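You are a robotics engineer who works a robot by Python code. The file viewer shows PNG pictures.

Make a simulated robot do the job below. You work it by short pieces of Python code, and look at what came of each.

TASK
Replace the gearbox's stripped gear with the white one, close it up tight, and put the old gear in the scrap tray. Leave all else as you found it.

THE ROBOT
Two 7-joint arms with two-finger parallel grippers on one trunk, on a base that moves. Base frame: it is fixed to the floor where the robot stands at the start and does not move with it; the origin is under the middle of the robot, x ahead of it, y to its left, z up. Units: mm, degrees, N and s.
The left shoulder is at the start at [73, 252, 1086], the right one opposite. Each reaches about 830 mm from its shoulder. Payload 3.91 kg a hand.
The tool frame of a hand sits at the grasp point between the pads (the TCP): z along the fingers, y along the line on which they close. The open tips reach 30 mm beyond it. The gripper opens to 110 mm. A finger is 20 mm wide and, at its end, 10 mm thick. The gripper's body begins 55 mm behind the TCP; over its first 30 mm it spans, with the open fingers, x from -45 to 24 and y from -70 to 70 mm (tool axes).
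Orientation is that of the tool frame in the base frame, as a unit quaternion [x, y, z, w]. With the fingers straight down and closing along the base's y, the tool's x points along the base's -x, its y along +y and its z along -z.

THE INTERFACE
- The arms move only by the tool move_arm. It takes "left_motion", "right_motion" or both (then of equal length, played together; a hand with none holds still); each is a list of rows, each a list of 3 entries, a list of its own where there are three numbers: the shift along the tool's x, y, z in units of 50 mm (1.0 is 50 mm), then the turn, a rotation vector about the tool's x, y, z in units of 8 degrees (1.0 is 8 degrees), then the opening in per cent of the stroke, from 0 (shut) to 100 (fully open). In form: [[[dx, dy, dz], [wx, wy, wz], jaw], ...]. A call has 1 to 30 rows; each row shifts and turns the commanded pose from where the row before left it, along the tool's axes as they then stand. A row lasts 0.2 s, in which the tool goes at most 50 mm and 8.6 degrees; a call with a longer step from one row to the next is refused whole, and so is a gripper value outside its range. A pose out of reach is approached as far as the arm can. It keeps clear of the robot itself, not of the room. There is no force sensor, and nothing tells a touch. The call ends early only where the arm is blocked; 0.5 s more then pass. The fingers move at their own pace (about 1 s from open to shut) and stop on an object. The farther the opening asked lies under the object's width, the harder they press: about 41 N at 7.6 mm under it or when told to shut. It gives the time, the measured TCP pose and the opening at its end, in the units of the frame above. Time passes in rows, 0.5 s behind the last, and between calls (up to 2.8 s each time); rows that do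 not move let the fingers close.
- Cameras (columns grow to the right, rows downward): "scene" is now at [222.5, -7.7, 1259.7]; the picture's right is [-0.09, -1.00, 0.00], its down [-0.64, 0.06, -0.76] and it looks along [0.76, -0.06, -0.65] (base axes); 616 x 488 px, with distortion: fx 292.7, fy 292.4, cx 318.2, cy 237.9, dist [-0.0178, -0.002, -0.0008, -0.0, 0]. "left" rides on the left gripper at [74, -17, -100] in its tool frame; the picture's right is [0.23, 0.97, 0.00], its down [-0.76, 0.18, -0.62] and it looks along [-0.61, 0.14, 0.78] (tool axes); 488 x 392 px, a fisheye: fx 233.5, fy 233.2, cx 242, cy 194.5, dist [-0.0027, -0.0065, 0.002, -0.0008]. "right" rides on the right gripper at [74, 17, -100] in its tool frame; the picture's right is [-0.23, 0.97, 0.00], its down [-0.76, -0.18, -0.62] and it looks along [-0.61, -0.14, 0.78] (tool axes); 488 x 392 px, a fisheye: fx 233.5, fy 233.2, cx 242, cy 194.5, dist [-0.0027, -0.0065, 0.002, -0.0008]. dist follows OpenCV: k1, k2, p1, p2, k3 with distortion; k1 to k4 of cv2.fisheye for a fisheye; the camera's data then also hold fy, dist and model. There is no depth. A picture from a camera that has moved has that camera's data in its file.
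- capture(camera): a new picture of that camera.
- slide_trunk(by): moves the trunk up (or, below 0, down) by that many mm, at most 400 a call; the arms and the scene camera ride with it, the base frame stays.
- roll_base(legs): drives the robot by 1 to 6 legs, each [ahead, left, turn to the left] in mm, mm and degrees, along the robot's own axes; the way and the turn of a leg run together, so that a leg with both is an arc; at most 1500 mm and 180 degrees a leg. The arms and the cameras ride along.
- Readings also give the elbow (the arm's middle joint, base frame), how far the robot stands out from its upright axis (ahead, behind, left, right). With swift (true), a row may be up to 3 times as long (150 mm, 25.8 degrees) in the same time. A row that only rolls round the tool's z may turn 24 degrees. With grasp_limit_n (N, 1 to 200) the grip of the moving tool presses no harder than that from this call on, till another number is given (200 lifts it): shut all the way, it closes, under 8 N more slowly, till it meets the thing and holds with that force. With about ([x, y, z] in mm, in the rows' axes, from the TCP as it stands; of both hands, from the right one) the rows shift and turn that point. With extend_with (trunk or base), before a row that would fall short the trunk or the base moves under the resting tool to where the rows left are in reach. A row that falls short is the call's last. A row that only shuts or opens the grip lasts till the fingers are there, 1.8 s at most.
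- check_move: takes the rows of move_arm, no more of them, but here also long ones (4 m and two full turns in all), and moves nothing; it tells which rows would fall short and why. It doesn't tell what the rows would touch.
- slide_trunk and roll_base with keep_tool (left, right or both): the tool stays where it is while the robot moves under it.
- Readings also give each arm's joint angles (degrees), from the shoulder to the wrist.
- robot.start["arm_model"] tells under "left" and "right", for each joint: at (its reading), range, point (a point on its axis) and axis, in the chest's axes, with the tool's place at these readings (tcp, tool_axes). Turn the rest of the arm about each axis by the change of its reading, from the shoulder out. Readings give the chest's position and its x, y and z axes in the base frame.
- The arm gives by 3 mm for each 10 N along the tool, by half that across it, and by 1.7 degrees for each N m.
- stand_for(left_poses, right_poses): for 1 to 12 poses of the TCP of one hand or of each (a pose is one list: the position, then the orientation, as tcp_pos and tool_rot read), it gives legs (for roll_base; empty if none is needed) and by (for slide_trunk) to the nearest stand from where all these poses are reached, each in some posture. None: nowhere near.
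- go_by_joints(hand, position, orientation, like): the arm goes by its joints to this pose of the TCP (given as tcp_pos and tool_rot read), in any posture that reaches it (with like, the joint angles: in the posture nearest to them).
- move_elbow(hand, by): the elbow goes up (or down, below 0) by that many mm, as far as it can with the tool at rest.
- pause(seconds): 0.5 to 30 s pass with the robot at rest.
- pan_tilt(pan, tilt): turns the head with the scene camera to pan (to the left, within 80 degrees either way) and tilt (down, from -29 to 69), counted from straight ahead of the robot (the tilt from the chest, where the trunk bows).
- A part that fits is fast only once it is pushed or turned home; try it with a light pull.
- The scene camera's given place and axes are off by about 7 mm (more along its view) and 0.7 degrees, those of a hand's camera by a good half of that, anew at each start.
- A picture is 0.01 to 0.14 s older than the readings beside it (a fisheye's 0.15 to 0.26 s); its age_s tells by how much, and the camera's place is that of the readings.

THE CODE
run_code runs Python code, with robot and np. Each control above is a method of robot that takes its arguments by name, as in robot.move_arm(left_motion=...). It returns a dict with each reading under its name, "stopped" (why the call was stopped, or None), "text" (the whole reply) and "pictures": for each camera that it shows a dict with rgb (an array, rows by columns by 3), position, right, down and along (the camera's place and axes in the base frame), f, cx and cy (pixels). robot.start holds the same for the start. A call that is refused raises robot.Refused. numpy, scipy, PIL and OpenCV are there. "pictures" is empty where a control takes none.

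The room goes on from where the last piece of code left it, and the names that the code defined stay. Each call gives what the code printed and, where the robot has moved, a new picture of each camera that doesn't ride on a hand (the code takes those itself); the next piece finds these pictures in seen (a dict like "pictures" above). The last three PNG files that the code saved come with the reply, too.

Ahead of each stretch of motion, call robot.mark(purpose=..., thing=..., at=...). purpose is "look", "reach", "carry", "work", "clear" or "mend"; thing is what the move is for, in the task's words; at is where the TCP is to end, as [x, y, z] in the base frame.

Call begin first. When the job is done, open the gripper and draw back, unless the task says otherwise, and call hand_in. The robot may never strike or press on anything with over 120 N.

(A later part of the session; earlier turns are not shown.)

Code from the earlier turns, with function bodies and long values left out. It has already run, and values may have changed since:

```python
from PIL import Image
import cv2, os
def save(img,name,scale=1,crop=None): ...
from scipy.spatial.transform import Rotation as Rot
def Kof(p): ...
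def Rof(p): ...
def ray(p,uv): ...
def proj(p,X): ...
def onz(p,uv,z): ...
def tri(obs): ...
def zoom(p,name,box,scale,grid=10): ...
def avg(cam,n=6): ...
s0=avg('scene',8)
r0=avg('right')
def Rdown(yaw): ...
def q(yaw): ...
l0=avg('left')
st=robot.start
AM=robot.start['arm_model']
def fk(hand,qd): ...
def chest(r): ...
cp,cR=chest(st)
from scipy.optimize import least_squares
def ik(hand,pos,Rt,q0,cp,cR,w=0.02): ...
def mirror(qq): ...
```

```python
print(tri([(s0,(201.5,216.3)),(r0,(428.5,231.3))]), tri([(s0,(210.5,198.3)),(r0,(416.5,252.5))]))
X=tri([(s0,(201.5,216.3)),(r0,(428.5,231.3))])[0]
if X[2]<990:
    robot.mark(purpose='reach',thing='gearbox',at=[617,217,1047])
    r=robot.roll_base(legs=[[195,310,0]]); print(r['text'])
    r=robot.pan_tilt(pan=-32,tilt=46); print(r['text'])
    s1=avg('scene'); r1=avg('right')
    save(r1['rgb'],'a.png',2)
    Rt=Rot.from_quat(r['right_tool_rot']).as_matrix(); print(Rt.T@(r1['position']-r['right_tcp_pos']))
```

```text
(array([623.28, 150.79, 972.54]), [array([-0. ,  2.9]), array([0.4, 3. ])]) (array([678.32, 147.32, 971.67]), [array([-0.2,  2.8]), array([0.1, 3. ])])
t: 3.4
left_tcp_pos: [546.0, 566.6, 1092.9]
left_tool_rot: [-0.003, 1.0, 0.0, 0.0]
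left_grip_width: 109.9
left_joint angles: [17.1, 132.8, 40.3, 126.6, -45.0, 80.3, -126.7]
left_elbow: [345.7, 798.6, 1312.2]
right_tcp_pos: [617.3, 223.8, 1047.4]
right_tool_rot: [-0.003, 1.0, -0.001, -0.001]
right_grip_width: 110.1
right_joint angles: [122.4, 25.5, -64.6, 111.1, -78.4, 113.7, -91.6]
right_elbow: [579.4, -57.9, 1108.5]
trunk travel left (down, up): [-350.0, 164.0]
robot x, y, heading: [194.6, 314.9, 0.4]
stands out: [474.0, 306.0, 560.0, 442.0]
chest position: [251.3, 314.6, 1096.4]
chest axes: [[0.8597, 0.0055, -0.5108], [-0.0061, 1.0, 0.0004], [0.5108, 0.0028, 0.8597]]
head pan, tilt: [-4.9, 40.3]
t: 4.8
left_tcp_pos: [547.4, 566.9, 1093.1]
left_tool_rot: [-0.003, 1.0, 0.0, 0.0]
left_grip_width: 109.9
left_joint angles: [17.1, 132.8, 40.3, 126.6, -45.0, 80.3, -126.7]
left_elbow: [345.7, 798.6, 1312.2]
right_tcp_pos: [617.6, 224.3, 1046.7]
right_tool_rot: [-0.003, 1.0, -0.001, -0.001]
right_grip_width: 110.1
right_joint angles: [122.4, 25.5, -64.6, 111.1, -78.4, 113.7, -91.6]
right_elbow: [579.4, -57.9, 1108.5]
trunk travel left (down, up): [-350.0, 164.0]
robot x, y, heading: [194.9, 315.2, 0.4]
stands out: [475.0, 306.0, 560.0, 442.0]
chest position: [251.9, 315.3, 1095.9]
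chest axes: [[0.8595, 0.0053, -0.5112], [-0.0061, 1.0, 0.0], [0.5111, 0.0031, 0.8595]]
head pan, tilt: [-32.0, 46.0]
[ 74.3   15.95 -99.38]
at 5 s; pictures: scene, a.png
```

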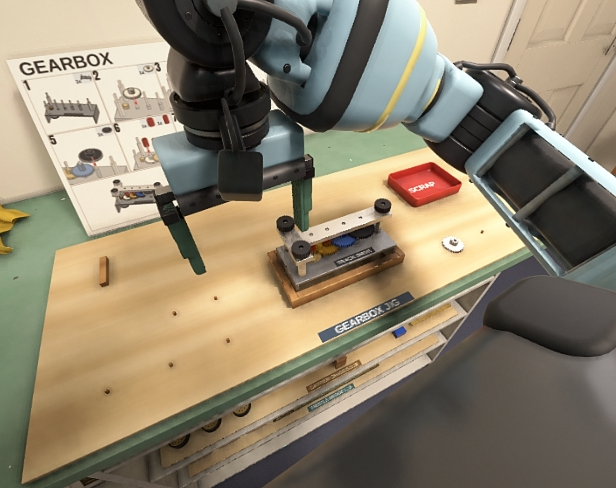

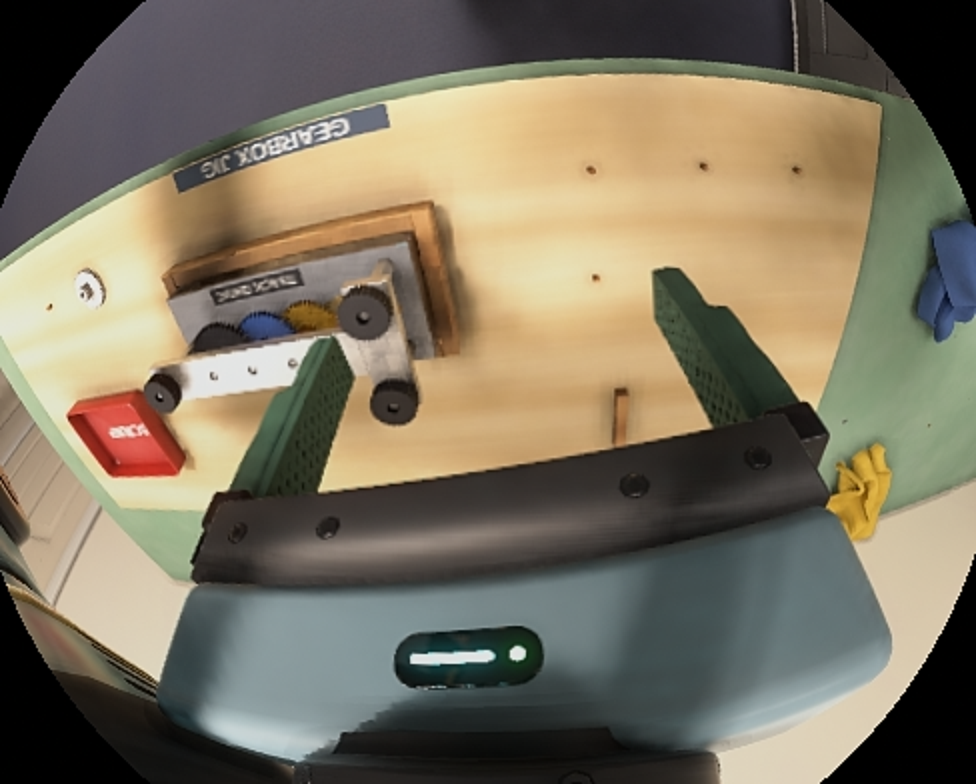

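```python
print(s1['position'],r1['position'],r['pictures']['scene']['position'])
for i in range(3):
    c=robot.capture(camera='right'); print(c['pictures']['right']['position'],c['pictures']['right']['along']*100, [k for k in c])
rd1=r
zoom(r1,'a.png',(65,90,240,220),7)
zoom(s1,'b.png',(260,185,415,315),8)
zoom(r1,'c.png',(270,60,420,230),6)
```

```text
Traceback (most recent call last):
  File "code8", line 2, in <module>
    print(s1['position'],r1['position'],r['pictures']['scene']['position'])
                                        ~~~~~~~~~~~~~^^^^^^^^^
KeyError: 'scene'
at 5 s; pictures: none, as the robot has not moved
```

```python
print(s1['position'],r1['position'],seen.keys())
for i in range(3):
    c=robot.capture(camera='right'); print(c['pictures']['right']['position'],c['pictures']['right']['along']*100, [k for k in c])
rd1=r
zoom(r1,'a.png',(65,90,240,220),7)
zoom(s1,'b.png',(260,185,415,315),8)
zoom(r1,'c.png',(270,60,420,230),6)
```

```text
[ 400.7  270.3 1250.9] [ 543.4  240.  1146.2] dict_keys(['scene'])
[ 543.4  240.  1146.2] [ 60.72 -13.99 -78.22] ['stopped', 'text', 'taken', 'pictures']
[ 543.4  240.  1146.2] [ 60.72 -13.99 -78.22] ['stopped', 'text', 'taken', 'pictures']
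[ 543.4  240.  1146.2] [ 60.72 -13.99 -78.22] ['stopped', 'text', 'taken', 'pictures']
at 5 s; pictures: a.png, b.png, c.png
```

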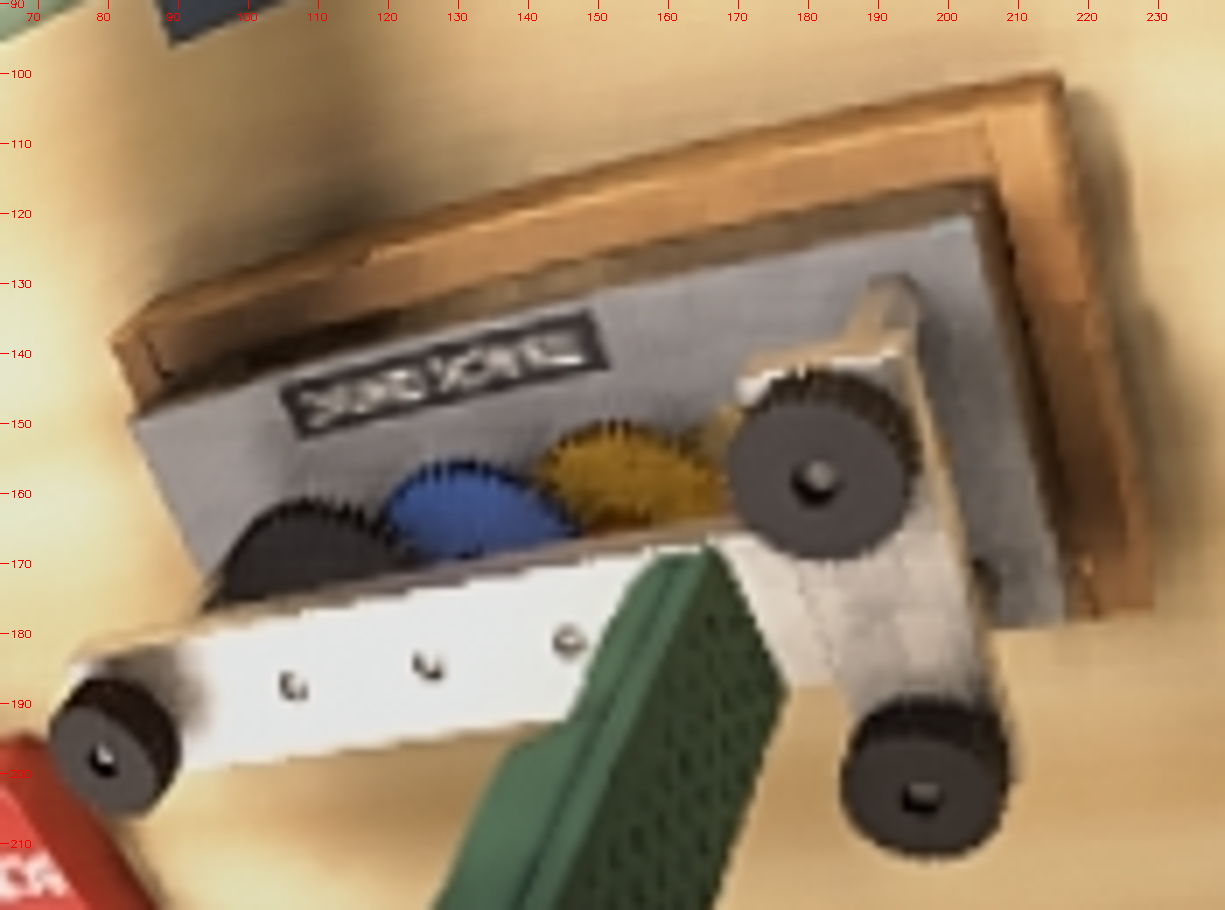

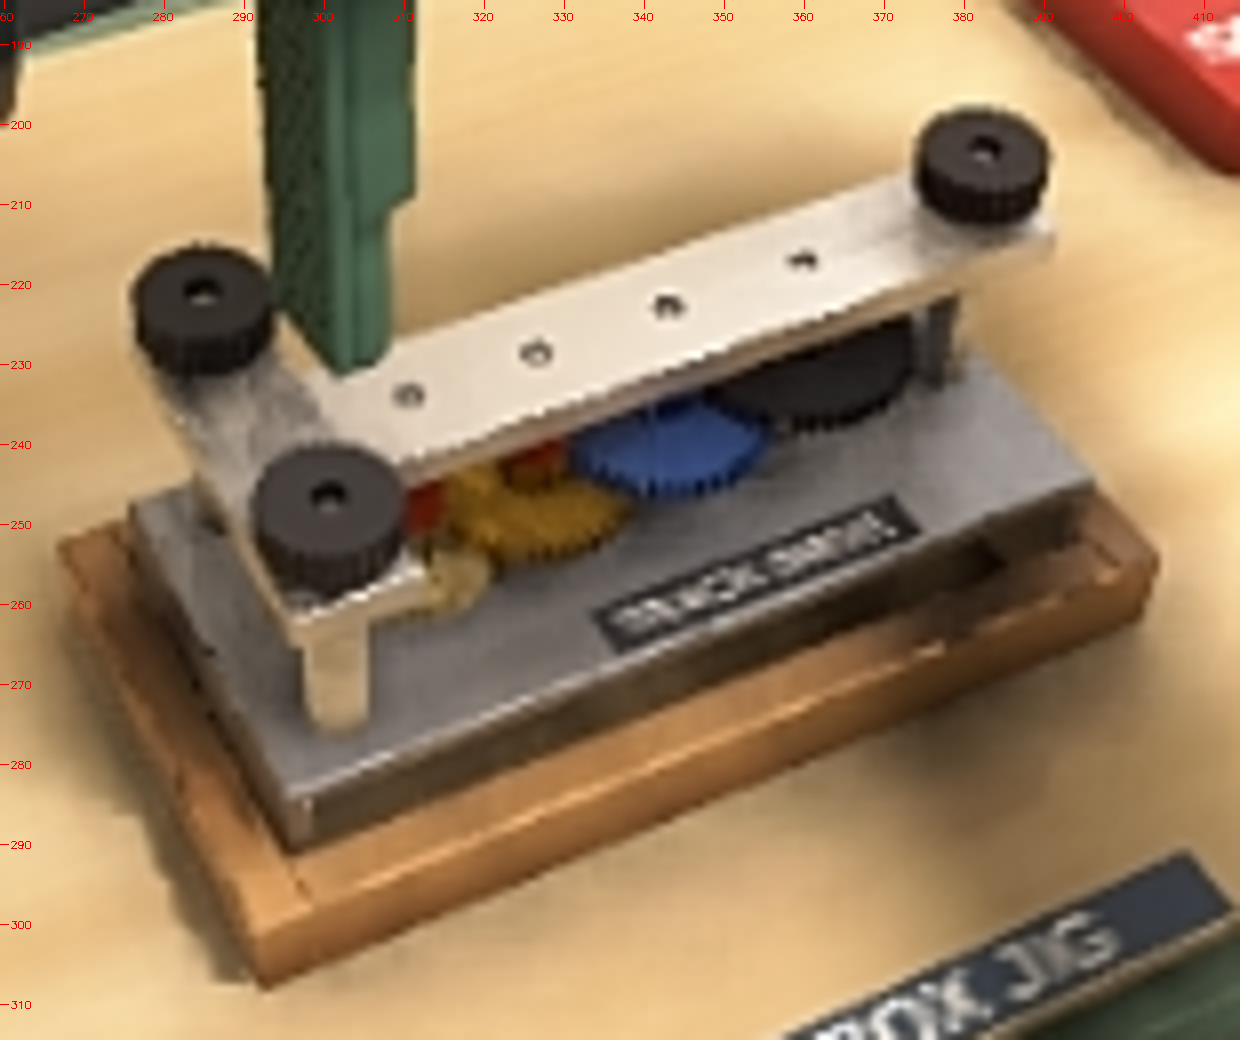

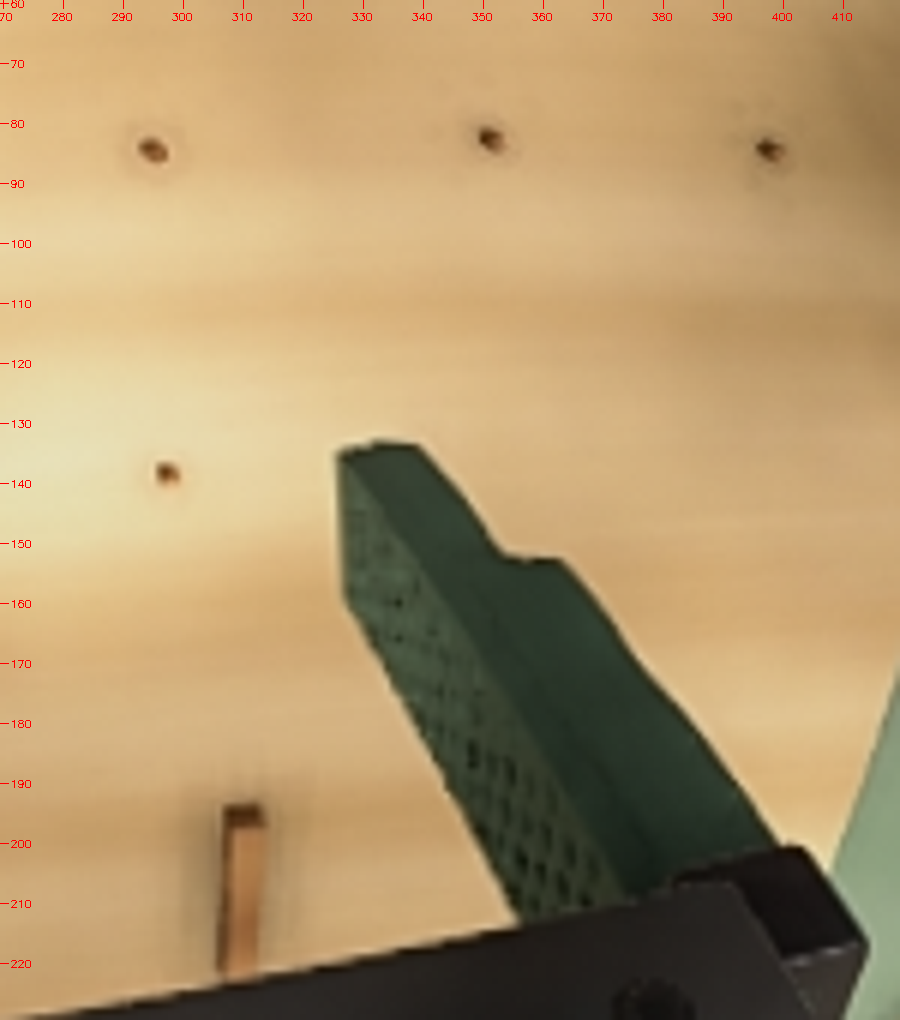

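```python
def blob(p,uv,rad=4,sign=-1,ch=None):
    g=p['rgb'].astype(float); g=g.mean(2) if ch is None else g[:,:,ch]
    u,v=uv
    for it in range(4):
        x0,y0=int(round(u)),int(round(v)); R_=rad+2
        Y,X=np.mgrid[y0-R_:y0+R_+1,x0-R_:x0+R_+1]; Yc=np.clip(Y,0,g.shape[0]-1);Xc=np.clip(X,0,g.shape[1]-1);w=g[Yc,Xc]; d=np.hypot(X-u,Y-v)
        bg=np.median(w[(d>rad)&(d<=rad+2)]); a=np.clip(sign*(w-bg),0,None)*(d<=rad); a=np.clip(a-0.25*a.max(),0,None)
        u,v=(a*X).sum()/a.sum(),(a*Y).sum()/a.sum()
    return (round(u,2),round(v,2))
# nominal mount of right camera
Rt0=Rot.from_quat(st['right_tool_rot']).as_matrix()
a_=np.array([-74,-17,0.]);a_/=np.linalg.norm(a_)
RC=Rt0.T@Rof(r0); print(RC.round(4), (Rot.from_quat(rd1['right_tool_rot']).as_matrix().T@Rof(r1)).round(4))
el=np.arcsin(0.7825); al=a_*np.cos(el)+np.array([0,0,np.sin(el)]); ri=np.array([a_[1],-a_[0],0]); RCn=np.array([ri,np.cross(al,ri),al]).T; print(RCn.round(4))
zoom(r1,'a.png',(10,40,210,170),6)
zoom(s1,'b.png',(90,270,430,410),4)
zoom(s0,'c.png',(180,270,300,305),9)
for n,p,uvs in [('s0',s0,[(61,267.5),(100.5,268),(140.3,268.5),(128.2,241.5),(157.3,241.7),(404.3,271.7)]),('s1',s1,[(107.5,391),(171,364.5),(228,340.5),(175,313),(215.5,298),(481.5,232)]),('r1',r1,[(398,84.3),(351.3,82.7),(295,84.5),(297.5,138.3),(24.5,153)]),('r0',r0,[(471.3,171),(451.7,173.7),(456.5,198.5),(440.3,202),(204,204)]),('l0',l0,[(300.5,237),(268,231),(232.5,223.3),(27.5,167.7)])]:
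    print(n,[blob(p,uv,3) for uv in uvs])
```

```text
[[-0.23 -0.76 -0.6 ]
 [ 0.97 -0.18 -0.14]
 [ 0.   -0.62  0.78]] [[-0.23 -0.76 -0.61]
 [ 0.97 -0.18 -0.14]
 [-0.   -0.62  0.78]]
[[-0.22 -0.76 -0.61]
 [ 0.97 -0.18 -0.14]
 [ 0.   -0.62  0.78]]
s0 [(np.float64(60.58), np.float64(267.75)), (np.float64(100.18), np.float64(268.42)), (np.float64(140.22), np.float64(269.06)), (np.float64(128.12), np.float64(241.88)), (np.float64(157.23), np.float64(242.11)), (np.float64(404.1), np.float64(272.0))]
s1 [(np.float64(107.07), np.float64(391.53)), (np.float64(170.7), np.float64(364.68)), (np.float64(227.68), np.float64(340.38)), (np.float64(174.42), np.float64(313.3)), (np.float64(215.14), np.float64(298.06)), (np.float64(481.63), np.float64(231.49))]
r1 [(np.float64(397.58), np.float64(84.49)), (np.float64(351.09), np.float64(82.63)), (np.float64(295.07), np.float64(84.58)), (np.float64(297.31), np.float64(138.32)), (np.float64(24.66), np.float64(152.94))]
r0 [(np.float64(471.3), np.float64(170.98)), (np.float64(451.61), np.float64(173.81)), (np.float64(456.32), np.float64(198.63)), (np.float64(440.3), np.float64(202.06)), (np.float64(203.66), np.float64(203.59))]
l0 [(np.float64(299.9), np.float64(237.05)), (np.float64(267.75), np.float64(230.69)), (np.float64(232.09), np.float64(223.06)), (np.float64(27.4), np.float64(167.81))]
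at 5 s; pictures: a.png, b.png, c.png
```

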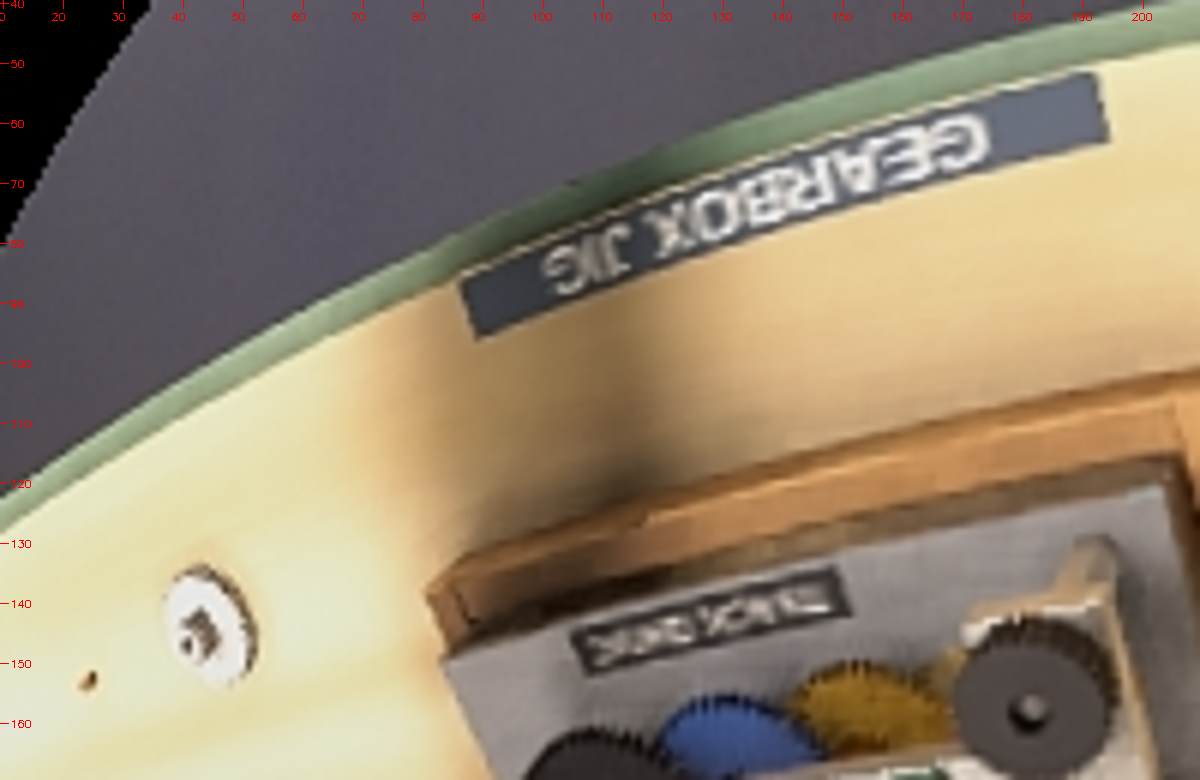

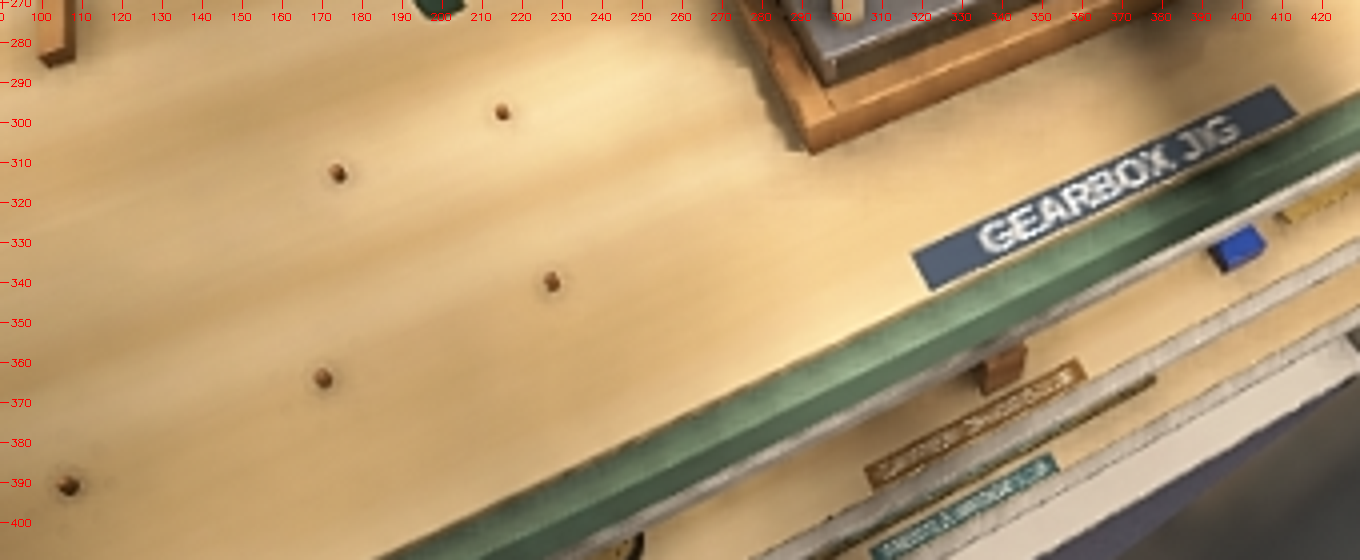

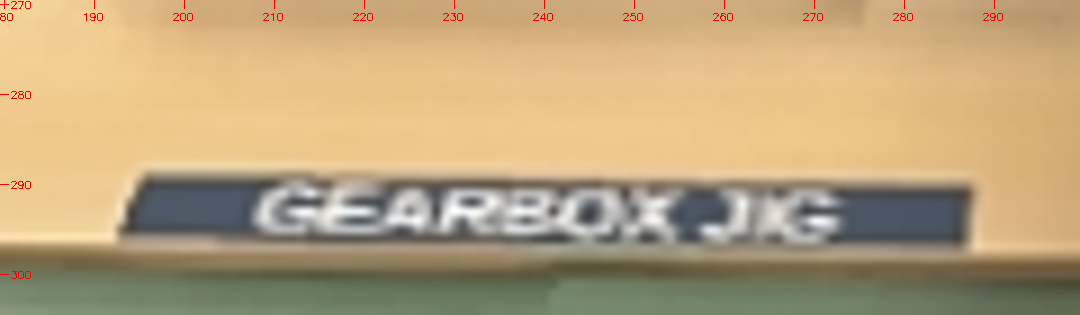

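```python
np.set_printoptions(precision=2,suppress=True,linewidth=170,legacy='1.25')
TC=np.array([74.,16.5,-100.])
RC=Rot.from_matrix([Rt0.T@Rof(r0),Rot.from_quat(rd1['right_tool_rot']).as_matrix().T@Rof(r1)]).mean().as_matrix()
V={'s0':s0,'s1':s1,'r0':r0,'r1':r1,'l0':l0}
OBS={}
def ob(v,sig=0.5,**k):
    for n,uv in k.items(): OBS[(v,n)]=(np.array(uv,float),sig)
ob('s0',pA=(60.58,267.75),pB=(100.18,268.42),pC=(140.22,269.06),pD=(128.12,241.88),pE=(157.23,242.11),pR=(404.1,272),
   n1=(201.5,216.3),n2=(210.5,198.3),n3=(291.6,207.8),h1=(223.2,213.4),h2=(237.8,213.5),h3=(253.1,213.6),h4=(269.8,213.8),
   Lbl=(195.5,288.8),Lfl=(192.5,296),Lbr=(287.7,290.2),Lfr=(287.2,296.8),Tbl=(239.2,242.5),Tfl=(237.5,246.8),Tbr=(276.3,242.7),Tfr=(275.8,247))
ob('s1',pA=(107.07,391.53),pB=(170.7,364.68),pC=(227.68,340.38),pD=(174.42,313.3),pE=(215.14,298.06),pR=(481.63,231.49),
   n1=(300.6,246.4),n2=(284.9,221.0),n3=(382.5,203.2),h1=(310.7,233.9),h2=(326.7,228.5),h3=(343.1,222.8),h4=(360,216.9),
   Lbl=(317.5,333.2),Lfl=(322.7,342.2),Lbr=(407.8,290.7),Lfr=(414,298),Tbl=(333.3,261),Tfl=(336.7,266.4),Tbr=(371,246.3),Tfr=(375,251.2))
ob('r1',pA=(397.58,84.49),pB=(351.09,82.63),pC=(295.07,84.58),pE=(297.31,138.32),pR=(24.66,152.94),
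   n1=(181,158.2),n2=(196.5,203.3),n3=(79.5,198),h2=(146,181.3),h3=(125.8,184.7),h4=(106.5,187.6),
   Lfl=(192.2,51.2),Lbl=(194.6,62.8),Lfr=(86,86),Lbr=(89,96.3),Tfl=(148.9,133.5),Tbl=(151.8,142.2),Tfr=(104.3,144.7),Tbr=(107.7,152.4))
ob('r0',pB=(471.3,170.98),pC=(451.61,173.81),pD=(456.32,198.63),pE=(440.3,202.06),pR=(203.66,203.59),n1=(428.5,231.3),n2=(416.5,252.5),Lfl=(418.5,149.3),Lbl=(417.7,157.5))
ob('l0',pA=(299.9,237.05),pB=(267.75,230.69),pC=(232.09,223.06),pR=(27.4,167.81))
FING=[((10,55,30),(325.7,135),1),((-10,55,30),(327.2,159.5),-1),((10,-55,30),(166,167.5),1),((-10,-55,30),(177,188.3),-1)]
CAL={'r':np.zeros(6),'s':np.zeros(6),'l':np.zeros(6)}; DV={}; LM={}
def corr(p,cal,dv=None):
    # cal: shift (camera axes), rotvec deg (camera axes); dv: per-view shift/rot about the TCP (base axes)
    R_=Rof(p); pos=np.array(p['position'])+R_@cal[:3]; R2=R_@Rot.from_rotvec(np.radians(cal[3:])).as_matrix()
    if dv is not None:
        piv=np.array(p['position'])-R_@RC.T@TC if p['model']=='fisheye' else pos
        D=Rot.from_rotvec(np.radians(dv[3:])).as_matrix(); pos=piv+D@(pos-piv)+dv[:3]; R2=D@R2
    o=dict(p); o['position']=pos; o['right'],o['down'],o['along']=R2.T; return o
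def cv_(v): return corr(V[v],CAL[v[0]],DV.get(v))
def toolcam(cal=None):
    p=dict(r0); p['position']=TC; p['right'],p['down'],p['along']=RC.T
    return corr(p,CAL['r'] if cal is None else cal)
TOBS=[]
def BA(verbose=True,extra=None):
    global hw
    names=sorted({n for v,n in OBS}); names=[n for n in names if sum(1 for v,m in OBS if m==n)>1]
    for n in names:
        if n not in LM: LM[n]=tri([(cv_(v),OBS[v,m][0]) for v,m in OBS if m==n])[0]
    vs=sorted({v for v,n in OBS})
    x0=np.r_[CAL['r'],CAL['s'],CAL['l'],10,np.concatenate([DV.get(v,np.zeros(6)) for v in vs]),np.concatenate([LM[n] for n in names])]
    idx={v:[n for n in names if (v,n) in OBS] for v in vs}
    def unpack(x):
        cal={'r':x[:6],'s':x[6:12],'l':x[12:18]}; dv={v:x[19+6*i:25+6*i] for i,v in enumerate(vs)}
        o=19+6*len(vs); return cal,x[18],dv,{n:x[o+3*i:o+3*i+3] for i,n in enumerate(names)}
    def f(x,rep=False):
        cal,hw,dv,lm=unpack(x); res=[cal['r']/[4,4,4,.45,.45,.45],cal['l']/[4,4,4,.45,.45,.45],cal['s']/[5,5,8,.7,.7,.7],[(hw-10)/1]]
        for v in vs:
            p=corr(V[v],cal[v[0]],dv[v]); s=1 if v[1:]=='0' else 0.4
            res.append(dv[v]/[s,s,s,.1,.1,.1])
            e=proj(p,[lm[n] for n in idx[v]]).reshape(-1,2)-[OBS[v,n][0] for n in idx[v]]
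            res.append((e/np.array([OBS[v,n][1] for n in idx[v]])[:,None]).ravel())
            if rep: print(v,dv[v],'rms',np.sqrt((e**2).mean()).round(2),{n:tuple(a.round(1)) for n,a in zip(idx[v],e) if np.abs(a).max()>0.8})
        tc=toolcam(cal['r'])
        e=proj(tc,[(np.sign(P[0])*hw,P[1],P[2]) for P,uv,s in FING])-[uv for P,uv,s in FING]; res.append(e.ravel()/0.8)
        if rep: print('fing',e.ravel(),hw)
        if extra: res.append(extra(lm))
        return np.concatenate(res)
    s=least_squares(f,x0,loss='soft_l1',f_scale=2.0,x_scale='jac')
    cal,hw,dv,lm=unpack(s.x); CAL.update(cal); DV.update(dv); LM.update(lm)
    C=np.linalg.inv(s.jac.T@s.jac); sd=np.sqrt(np.diag(C)); c2,_,_,l2=unpack(sd)
    if verbose:
        f(s.x,True); print('cal r',CAL['r'],c2['r'],'s',CAL['s']); print('cam in tool',toolcam()['position'])
        for n in names: print(n,LM[n],l2[n])
BA()
```

```text
l0 [ 0.21 -0.02 -0.3   0.01  0.    0.01] rms 0.11 {}
r0 [ 0.24 -0.09 -0.34 -0.01  0.   -0.04] rms 0.15 {}
r1 [-0.04  0.01  0.11  0.01  0.01  0.04] rms 0.11 {}
s0 [-0.44  0.05  0.06  0.    0.02  0.02] rms 0.12 {}
s1 [ 0.04 -0.   -0.02 -0.02 -0.01 -0.01] rms 0.12 {}
fing [ 0.12 -0.23 -0.22  0.06  0.48 -0.11 -0.43  0.24] 9.534176551644045
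cal r [-1.75  0.55 -5.66  0.23 -0.15  0.  ] [0.71 0.88 0.86 0.31 0.21 0.15] s [-3.79  4.57 -7.88 -0.18  0.26 -0.78]
cam in tool [  77.41   15.5  -104.77]
Lbl [553.74 177.4  865.11] [1.11 0.88 1.59]
Lbr [541.1   18.07 864.61] [1.28 1.23 1.76]
Lfl [538.91 178.26 863.87] [1.11 0.89 1.58]
Lfr [525.73  19.58 864.96] [1.28 1.23 1.74]
Tbl [626.64 105.24 903.22] [1.2  1.02 1.71]
Tbr [620.36  36.89 904.59] [1.25 1.19 1.69]
Tfl [614.63 106.74 903.7 ] [1.16 1.   1.67]
Tfr [608.72  37.64 904.39] [1.21 1.17 1.66]
h1 [654.11 129.34 950.84] [1.63 0.98 1.76]
h2 [652.05 103.16 950.76] [1.18 1.   1.55]
h3 [649.71  75.5  951.13] [1.18 1.08 1.54]
h4 [647.13  45.63 951.07] [1.19 1.15 1.55]
n1 [629.05 159.25 963.99] [0.95 0.75 1.36]
n2 [684.95 154.92 963.64] [1.17 0.81 1.47]
n3 [643.94   6.07 964.43] [1.21 1.24 1.54]
pA [619.53 439.01 865.11] [1.62 1.73 2.69]
pB [613.13 363.85 865.75] [1.39 1.21 2.24]
pC [607.17 288.99 865.97] [1.25 0.94 1.97]
pD [686.68 342.45 865.76] [1.91 1.34 2.48]
pE [681.42 282.5  866.24] [1.57 1.01 2.2 ]
pR [ 566.81 -195.25  867.06] [1.73 1.53 2.17]
at 5 s; pictures: none, as the robot has not moved
```

```python
def tool_of(p):
    R_=Rof(p)@RC.T; return np.array(p['position'])-R_@TC, R_
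def yaw_of(R_): 
    return np.degrees(np.arctan2(-R_[1,0],-R_[0,0]))
CMD={}
CMD['p'],CMD['R']=tool_of(r1); CMD['yaw']=yaw_of(CMD['R']); CMD['jaw']=110.
LOG=[]
def plan(wps,vmax=40,wmax=8.3,ease=True):
    # wps: list of dict(p,yaw,jaw,n,v,tilt); returns rows, end state
    p,R_,yaw,jaw=CMD['p'].copy(),CMD['R'].copy(),CMD['yaw'],CMD['jaw']; rows=[]
    for w in wps:
        p1=np.array(w.get('p',p),float); y1=w.get('yaw',yaw); j1=w.get('jaw',jaw)
        t0=Rot.from_matrix(R_@Rdown(yaw).T).as_rotvec(); t1=np.radians(np.array(w['tilt'],float)) if 'tilt' in w else TILT
        es=w.get('ease',ease); k=1.3 if es else 1.0
        n=w.get('n') or max(1,int(np.ceil(k*max(np.linalg.norm(p1-p)/w.get('v',vmax),abs(y1-yaw)/w.get('w',wmax))-1e-9)))
        p0,y0,j0=p.copy(),yaw,jaw
        for i in range(1,n+1):
            s=i/n
            if es: s=0.5*s+0.5*(3*s*s-2*s**3)
            pn=p0+(p1-p0)*s; Rn=Rot.from_rotvec(t0+(t1-t0)*s).as_matrix()@Rdown(y0+(y1-y0)*s)
            d=R_.T@(pn-p); wv=np.degrees(Rot.from_matrix(R_.T@Rn).as_rotvec())
            rows.append([[float(a) for a in np.round(d/50,6)],[float(a) for a in np.round(wv/8,6)],float(np.clip(j1/1.1,0,100))])
            p,R_=pn,Rn
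        yaw,jaw=y1,j1
    return rows,dict(p=p,R=R_,yaw=yaw,jaw=jaw)
TILT=np.zeros(3)
def go(wps,check=False,**kw):
    global last
    rows,end=plan(wps,wmax=22 if kw.get('swift') else 8.3)
    if check: 
        print(len(rows),robot.check_move(right_motion=rows)['text']); return
    r=robot.move_arm(right_motion=rows,**kw); CMD.update(end); last=r
    c=robot.capture(camera='right')['pictures']['right']; pc,Rc=tool_of(c)
    er=np.degrees(Rot.from_matrix(Rc@CMD['R'].T).as_rotvec())
    LOG.append(dict(cmd=dict(end),tcp=np.array(r['right_tcp_pos']),rot=r['right_tool_rot'],cam=pc,Rc=Rc,q=r['right_joint angles'],chest=chest(r)))
    print('t',r['t'],'rows',len(rows),'stop',r['stopped'],'| cmd',CMD['p'],round(CMD['yaw'],1),'tcp-cmd',np.array(r['right_tcp_pos'])-CMD['p'],'cam-cmd',pc-CMD['p'],'rot',er,'grip',r['right_grip_width'],'q',r['right_joint angles'],'chz',r['chest position'][2])
    return r
def shot(name=None,n=4):
    p=avg('right',n)
    if name: V[name]=p
    return p
go([dict(p=[626,180,1035],yaw=-130,jaw=60),dict(p=[629,159.3,1015],yaw=-255,jaw=45)],check=True,swift=True)
robot.mark(purpose='reach',thing='thumb nut',at=[629,159,984])
go([dict(p=[626,178,1032],yaw=-130,jaw=70)],swift=True); print(last['text'])
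p=shot('r2'); save(p['rgb'],'a.png',2)
```

```text
16 every row is in reach
t 6.8 rows 8 stop None | cmd [ 626.  178. 1032.] -130 tcp-cmd [ 0.7  2.5 -0.1] cam-cmd [ 0.87 -0.45  0.35] rot [ 0.15 -0.03 -0.35] grip 70.2 q [143.6, 37.5, -92.4, 114.3, -68.7, 92.9, 27.7] chz 1096.1
t: 6.8
left_tcp_pos: [547.5, 566.9, 1093.0]
left_tool_rot: [-0.003, 1.0, 0.0, 0.0]
left_grip_width: 109.9
left_joint angles: [17.1, 132.8, 40.2, 126.6, -45.0, 80.3, -126.7]
left_elbow: [345.7, 798.6, 1312.2]
right_tcp_pos: [626.7, 180.5, 1031.9]
right_tool_rot: [0.908, 0.42, 0.0, -0.001]
right_grip_width: 70.2
right_joint angles: [143.6, 37.5, -92.4, 114.3, -68.7, 92.9, 27.7]
right_elbow: [531.8, -115.6, 1193.0]
right joints allow a turn about the tool's z of: [150.0, -200.0]
trunk travel left (down, up): [-350.0, 164.0]
robot x, y, heading: [194.9, 315.2, 0.4]
stands out: [517.0, 306.0, 560.0, 494.0]
chest position: [251.9, 315.3, 1096.1]
chest axes: [[0.8595, 0.0053, -0.511], [-0.0061, 1.0, 0.0], [0.511, 0.0031, 0.8596]]
head pan, tilt: [-32.0, 46.0]
at 7 s; pictures: scene, a.png
```

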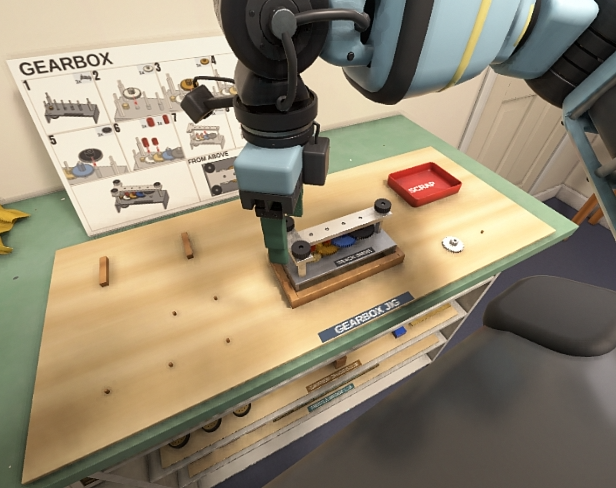

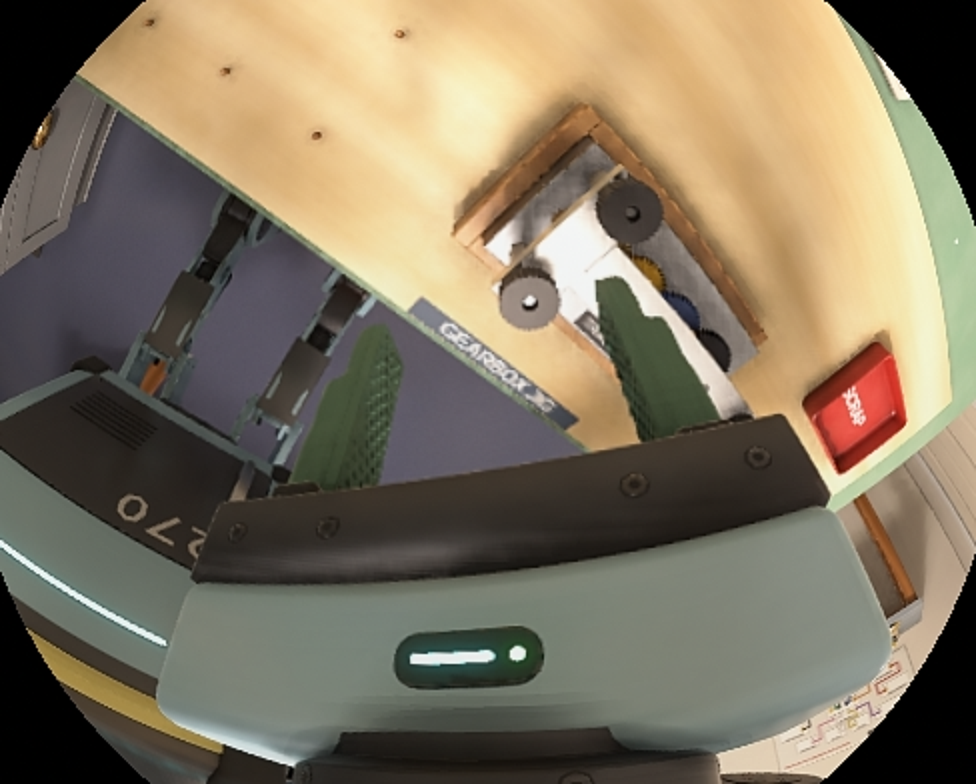

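```python
from scipy.ndimage import map_coordinates, gaussian_filter
def rect(p,c,half,res=0.25,z=None,order=3,hv=None):
    # top view: image up=+x, left=+y
    hv=hv or half
    nx=int(round(half/res)); ny=int(round(hv/res)); I,J=np.mgrid[-nx:nx+1,-ny:ny+1]
    P=np.stack([c[0]-I*res,c[1]-J*res,np.full(I.shape,c[2] if z is None else z)],-1)
    uv=proj(p,P.reshape(-1,3)).reshape(*I.shape,2).astype(np.float32)
    return cv2.remap(p['rgb'],uv[...,0],uv[...,1],cv2.INTER_CUBIC)
def gam(a,g=0.6): return (255*(a/255.)**g).astype(np.uint8)
def tiles(items,name,cols=4):
    h=max(i.shape[0] for i in items);w=max(i.shape[1] for i in items)
    rows=-(-len(items)//cols); a=np.zeros((rows*(h+4),min(cols,len(items))*(w+4),3),np.uint8)
    for k,i in enumerate(items): a[(k//cols)*(h+4):(k//cols)*(h+4)+i.shape[0],(k%cols)*(w+4):(k%cols)*(w+4)+i.shape[1]]=i
    Image.fromarray(a).save(name)
def tile(p,c,half=18,res=0.1,circ=(),lab='',g=0.6):
    a=gam(rect(p,c,half,res),g).copy(); n=a.shape[0]//2
    cv2.drawMarker(a,(n,n),(255,0,0),cv2.MARKER_CROSS,10,1)
    for r_ in circ:
        for t in np.radians(np.arange(0,360,10)): cv2.circle(a,(int(round(n+r_/res*np.cos(t))),int(round(n+r_/res*np.sin(t)))),1,(0,255,0),-1)
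    cv2.putText(a,lab,(3,14),0,0.5,(255,0,0),1); return a
tiles([tile(cv_(v),LM[n],circ=(12,),lab=v+n) for n in('n1','n2') for v in('r1','r2','s1')],'a.png',3)
p2=cv_('r2')
for n in LM: print(n,proj(p2,LM[n]))
zoom(V['r2'],'b.png',(195,85,345,225),7)
```

```text
Lbl [211.47 148.57]
Lbr [293.01 208.48]
Lfl [205.16 155.83]
Lfr [285.82 213.98]
Tbl [295.68 151.88]
Tbr [329.5  185.21]
Tfl [287.87 158.56]
Tfr [322.72 190.59]
h1 [307.07 140.81]
h2 [324.35 158.12]
h3 [339.97 174.87]
h4 [353.99 190.59]
n1 [265.02 148.7 ]
n2 [314.27 101.88]
n3 [373.42 215.8 ]
pA [73.15 15.78]
pB [111.39  38.98]
pC [157.51  69.19]
pD [155.96  -7.72]
pE [196.57  18.29]
pR [370.62 245.97]
at 7 s; pictures: a.png, b.png
```

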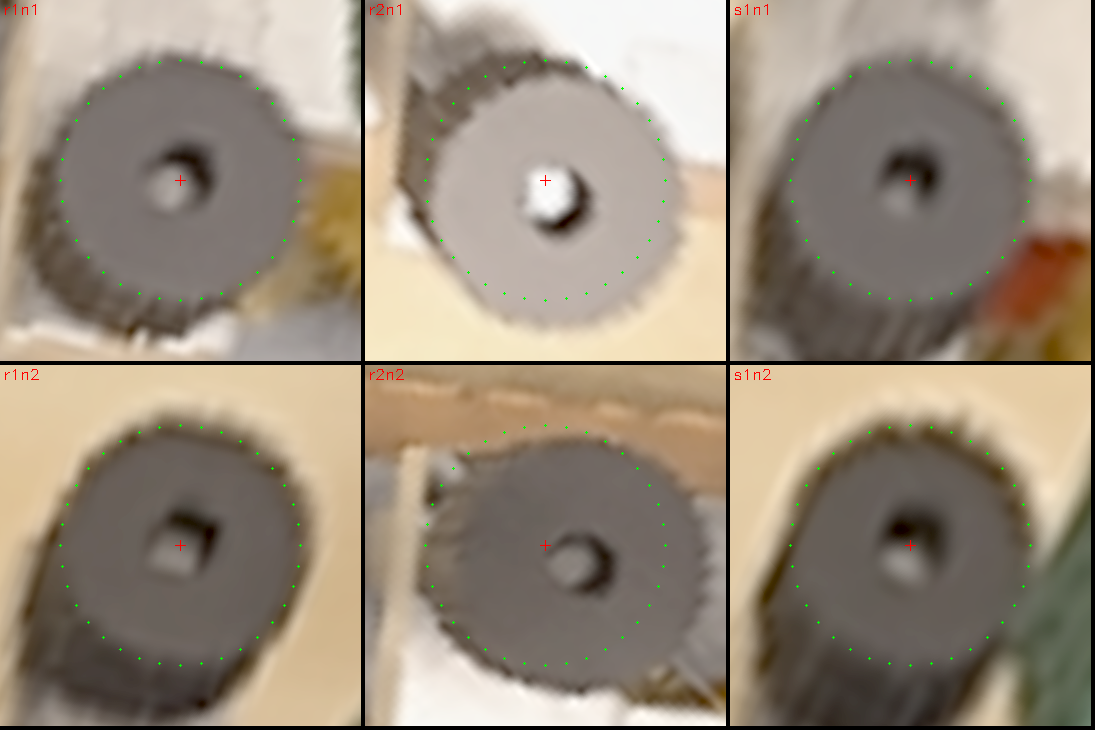

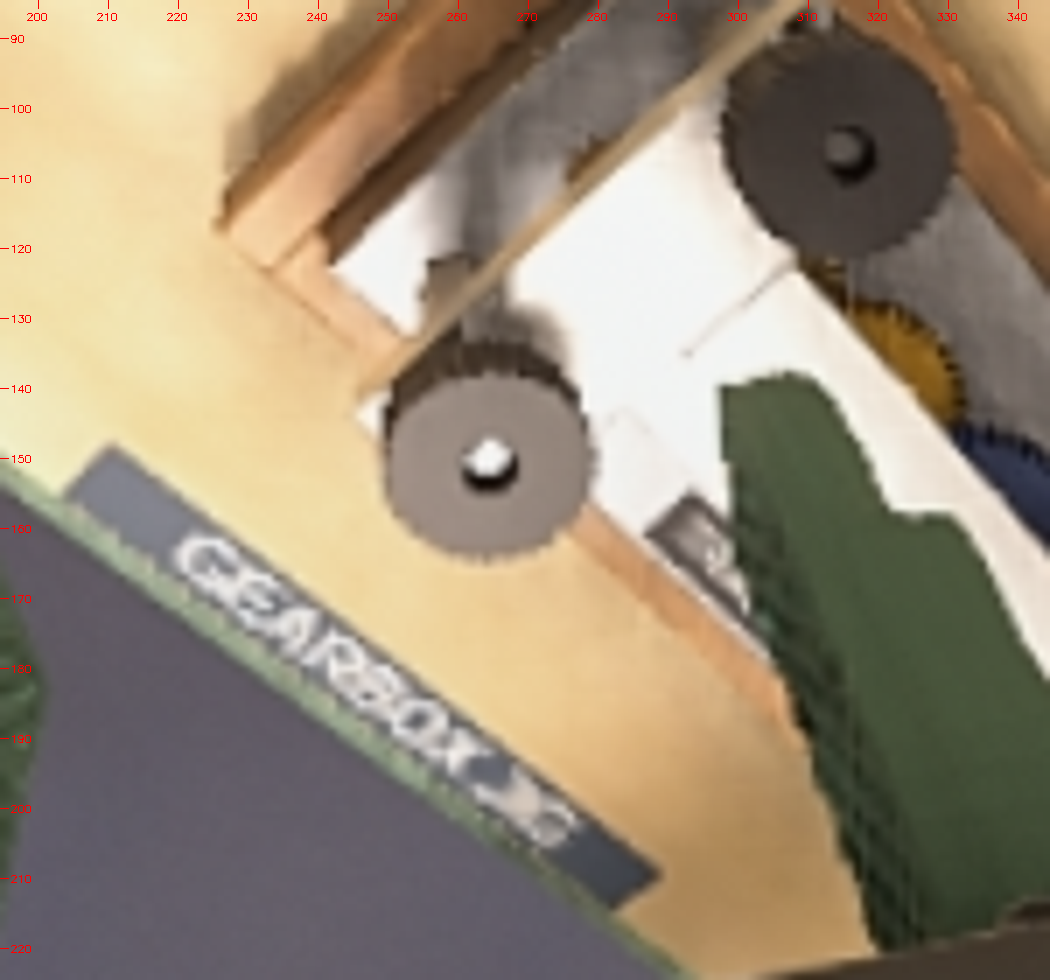

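```python
r2=V['r2']
ob('r2',n1=(264.5,150.6),n2=(316,106.2),Lbl=(210.6,147.8),Lfl=(203.3,155.6),Lbr=(289.5,209.3),Lfr=(281.8,214.7),Tbl=(293.5,154.1),Tfl=(286.5,161),
   pA=blob(r2,(75,11),3),pB=blob(r2,(113,35.3),3),pC=blob(r2,(158.3,67.5),3),pE=blob(r2,(200.3,16.8),4))
FING+=[((10,35.1,30),(297.4,139.6),1),((-10,-35.1,30),(201.3,183.5),-1)]
BA()
```

```text
l0 [ 0.21 -0.01 -0.29  0.01  0.    0.  ] rms 0.12 {}
r0 [ 0.31 -0.09 -0.77 -0.02  0.02 -0.1 ] rms 0.27 {}
r1 [-0.19 -0.19  0.29  0.    0.02 -0.13] rms 0.17 {}
r2 [ 0.16  0.18 -0.11 -0.02  0.01  1.32] rms 0.29 {}
s0 [-0.31  0.57 -0.11 -0.01  0.03  0.03] rms 0.17 {}
s1 [-0.01 -0.07  0.01 -0.02 -0.01 -0.03] rms 0.14 {}
fing [ 0.26 -0.01 -0.15  0.3   0.91 -0.12  0.01  0.28 -0.69  0.26  0.52 -0.06] 9.589994618097183
cal r [-2.33  0.1  -6.14  0.07 -0.02 -0.  ] [0.49 0.51 0.68 0.16 0.14 0.13] s [-4.    4.06 -8.1  -0.21  0.31 -0.68]
cam in tool [  78.17   15.08 -104.86]
Lbl [553.82 177.34 865.51] [0.57 0.54 1.21]
Lbr [540.53  18.66 865.47] [0.83 0.91 1.41]
Lfl [538.6  178.34 864.99] [0.59 0.56 1.22]
Lfr [525.08  20.39 866.03] [0.84 0.96 1.43]
Tbl [625.47 105.72 904.93] [0.61 0.69 1.24]
Tbr [619.77  37.01 905.43] [0.96 0.96 1.51]
Tfl [613.71 106.79 905.35] [0.6  0.66 1.23]
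Tfr [608.16  37.79 905.22] [0.93 0.95 1.49]
h1 [653.64 129.22 951.64] [1.43 0.8  1.59]
h2 [651.41 103.08 951.64] [0.94 0.81 1.38]
h3 [649.02  75.49 952.  ] [0.95 0.89 1.37]
h4 [646.39  45.69 951.92] [0.98 0.97 1.37]
n1 [628.37 159.14 965.  ] [0.46 0.48 0.9 ]
n2 [684.07 154.25 964.98] [0.56 0.58 0.99]
n3 [643.11   6.21 965.23] [1.03 1.09 1.34]
pA [620.16 439.   865.48] [1.05 1.39 1.63]
pB [613.82 363.93 865.78] [0.82 0.97 1.45]
pC [607.24 288.86 866.7 ] [0.64 0.67 1.33]
pD [686.51 342.01 866.86] [1.58 1.18 1.99]
pE [682.09 282.15 866.27] [0.79 0.71 1.55]
pR [ 566.11 -194.78  867.78] [1.46 1.38 1.76]
at 7 s; pictures: none, as the robot has not moved
```

```python
p=shot('r2'); pc,Rc=tool_of(p); print(pc-CMD['p'],np.degrees(Rot.from_matrix(Rc@CMD['R'].T).as_rotvec()),p['age_s'])
print([blob(p,OBS['r2',n][0],4) for n in('pA','pB','pC','pE')],[OBS['r2',n][0] for n in('pA','pB','pC','pE')])
zoom(p,'b.png',(195,85,345,225),7)
```

```text
[ 0.87 -0.45  0.35] [ 0.15 -0.03 -0.35] 0.234
[(74.77, 10.81), (112.95, 34.96), (158.13, 67.17), (200.04, 16.8)] [array([74.81, 10.83]), array([113.03,  34.95]), array([158.13,  67.15]), array([200.03,  16.79])]
at 7 s; pictures: b.png
```

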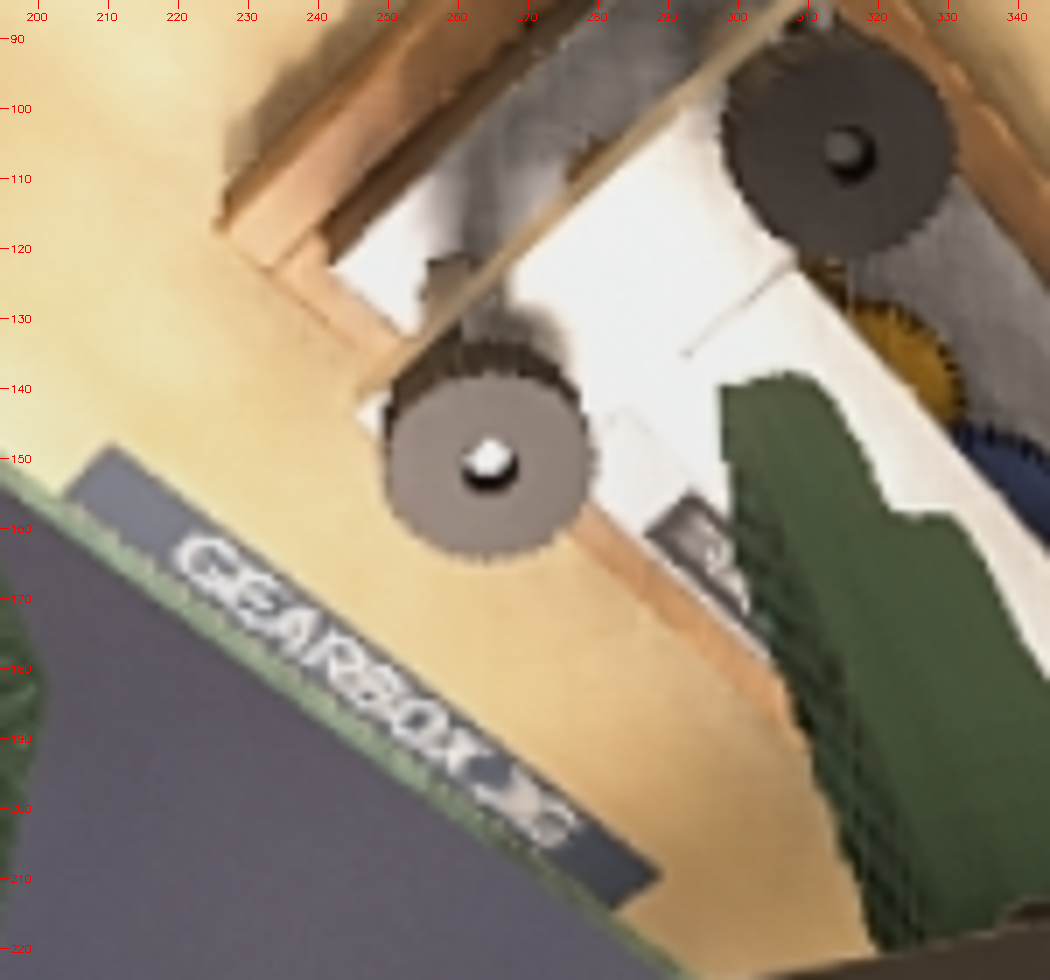

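```python
r=robot.pause(seconds=0.5); print(r['t'],r['right_tcp_pos'],r['right_tool_rot'],r['right_joint angles'])
p=shot('r2'); pc,Rc=tool_of(p); print(pc-CMD['p'],np.degrees(Rot.from_matrix(Rc@CMD['R'].T).as_rotvec()),p['age_s'])
print([blob(p,OBS['r2',n][0],4) for n in('pA','pB','pC','pE')],[OBS['r2',n][0] for n in('pA','pB','pC','pE')])
zoom(p,'b.png',(195,85,345,225),7)
```

```text
7.3 [626.9, 180.3, 1031.7] [0.907, 0.422, 0.001, 0.0] [143.6, 37.5, -92.4, 114.3, -68.8, 92.9, 27.5]
[ 1.15 -0.95  0.7 ] [ 0.07 -0.04 -0.01] 0.243
[(72.41, 16.01), (110.85, 39.6), (157.18, 69.91), (196.78, 18.45)] [array([74.81, 10.83]), array([113.03,  34.95]), array([158.13,  67.15]), array([200.03,  16.79])]
at 7 s; pictures: scene, b.png
```

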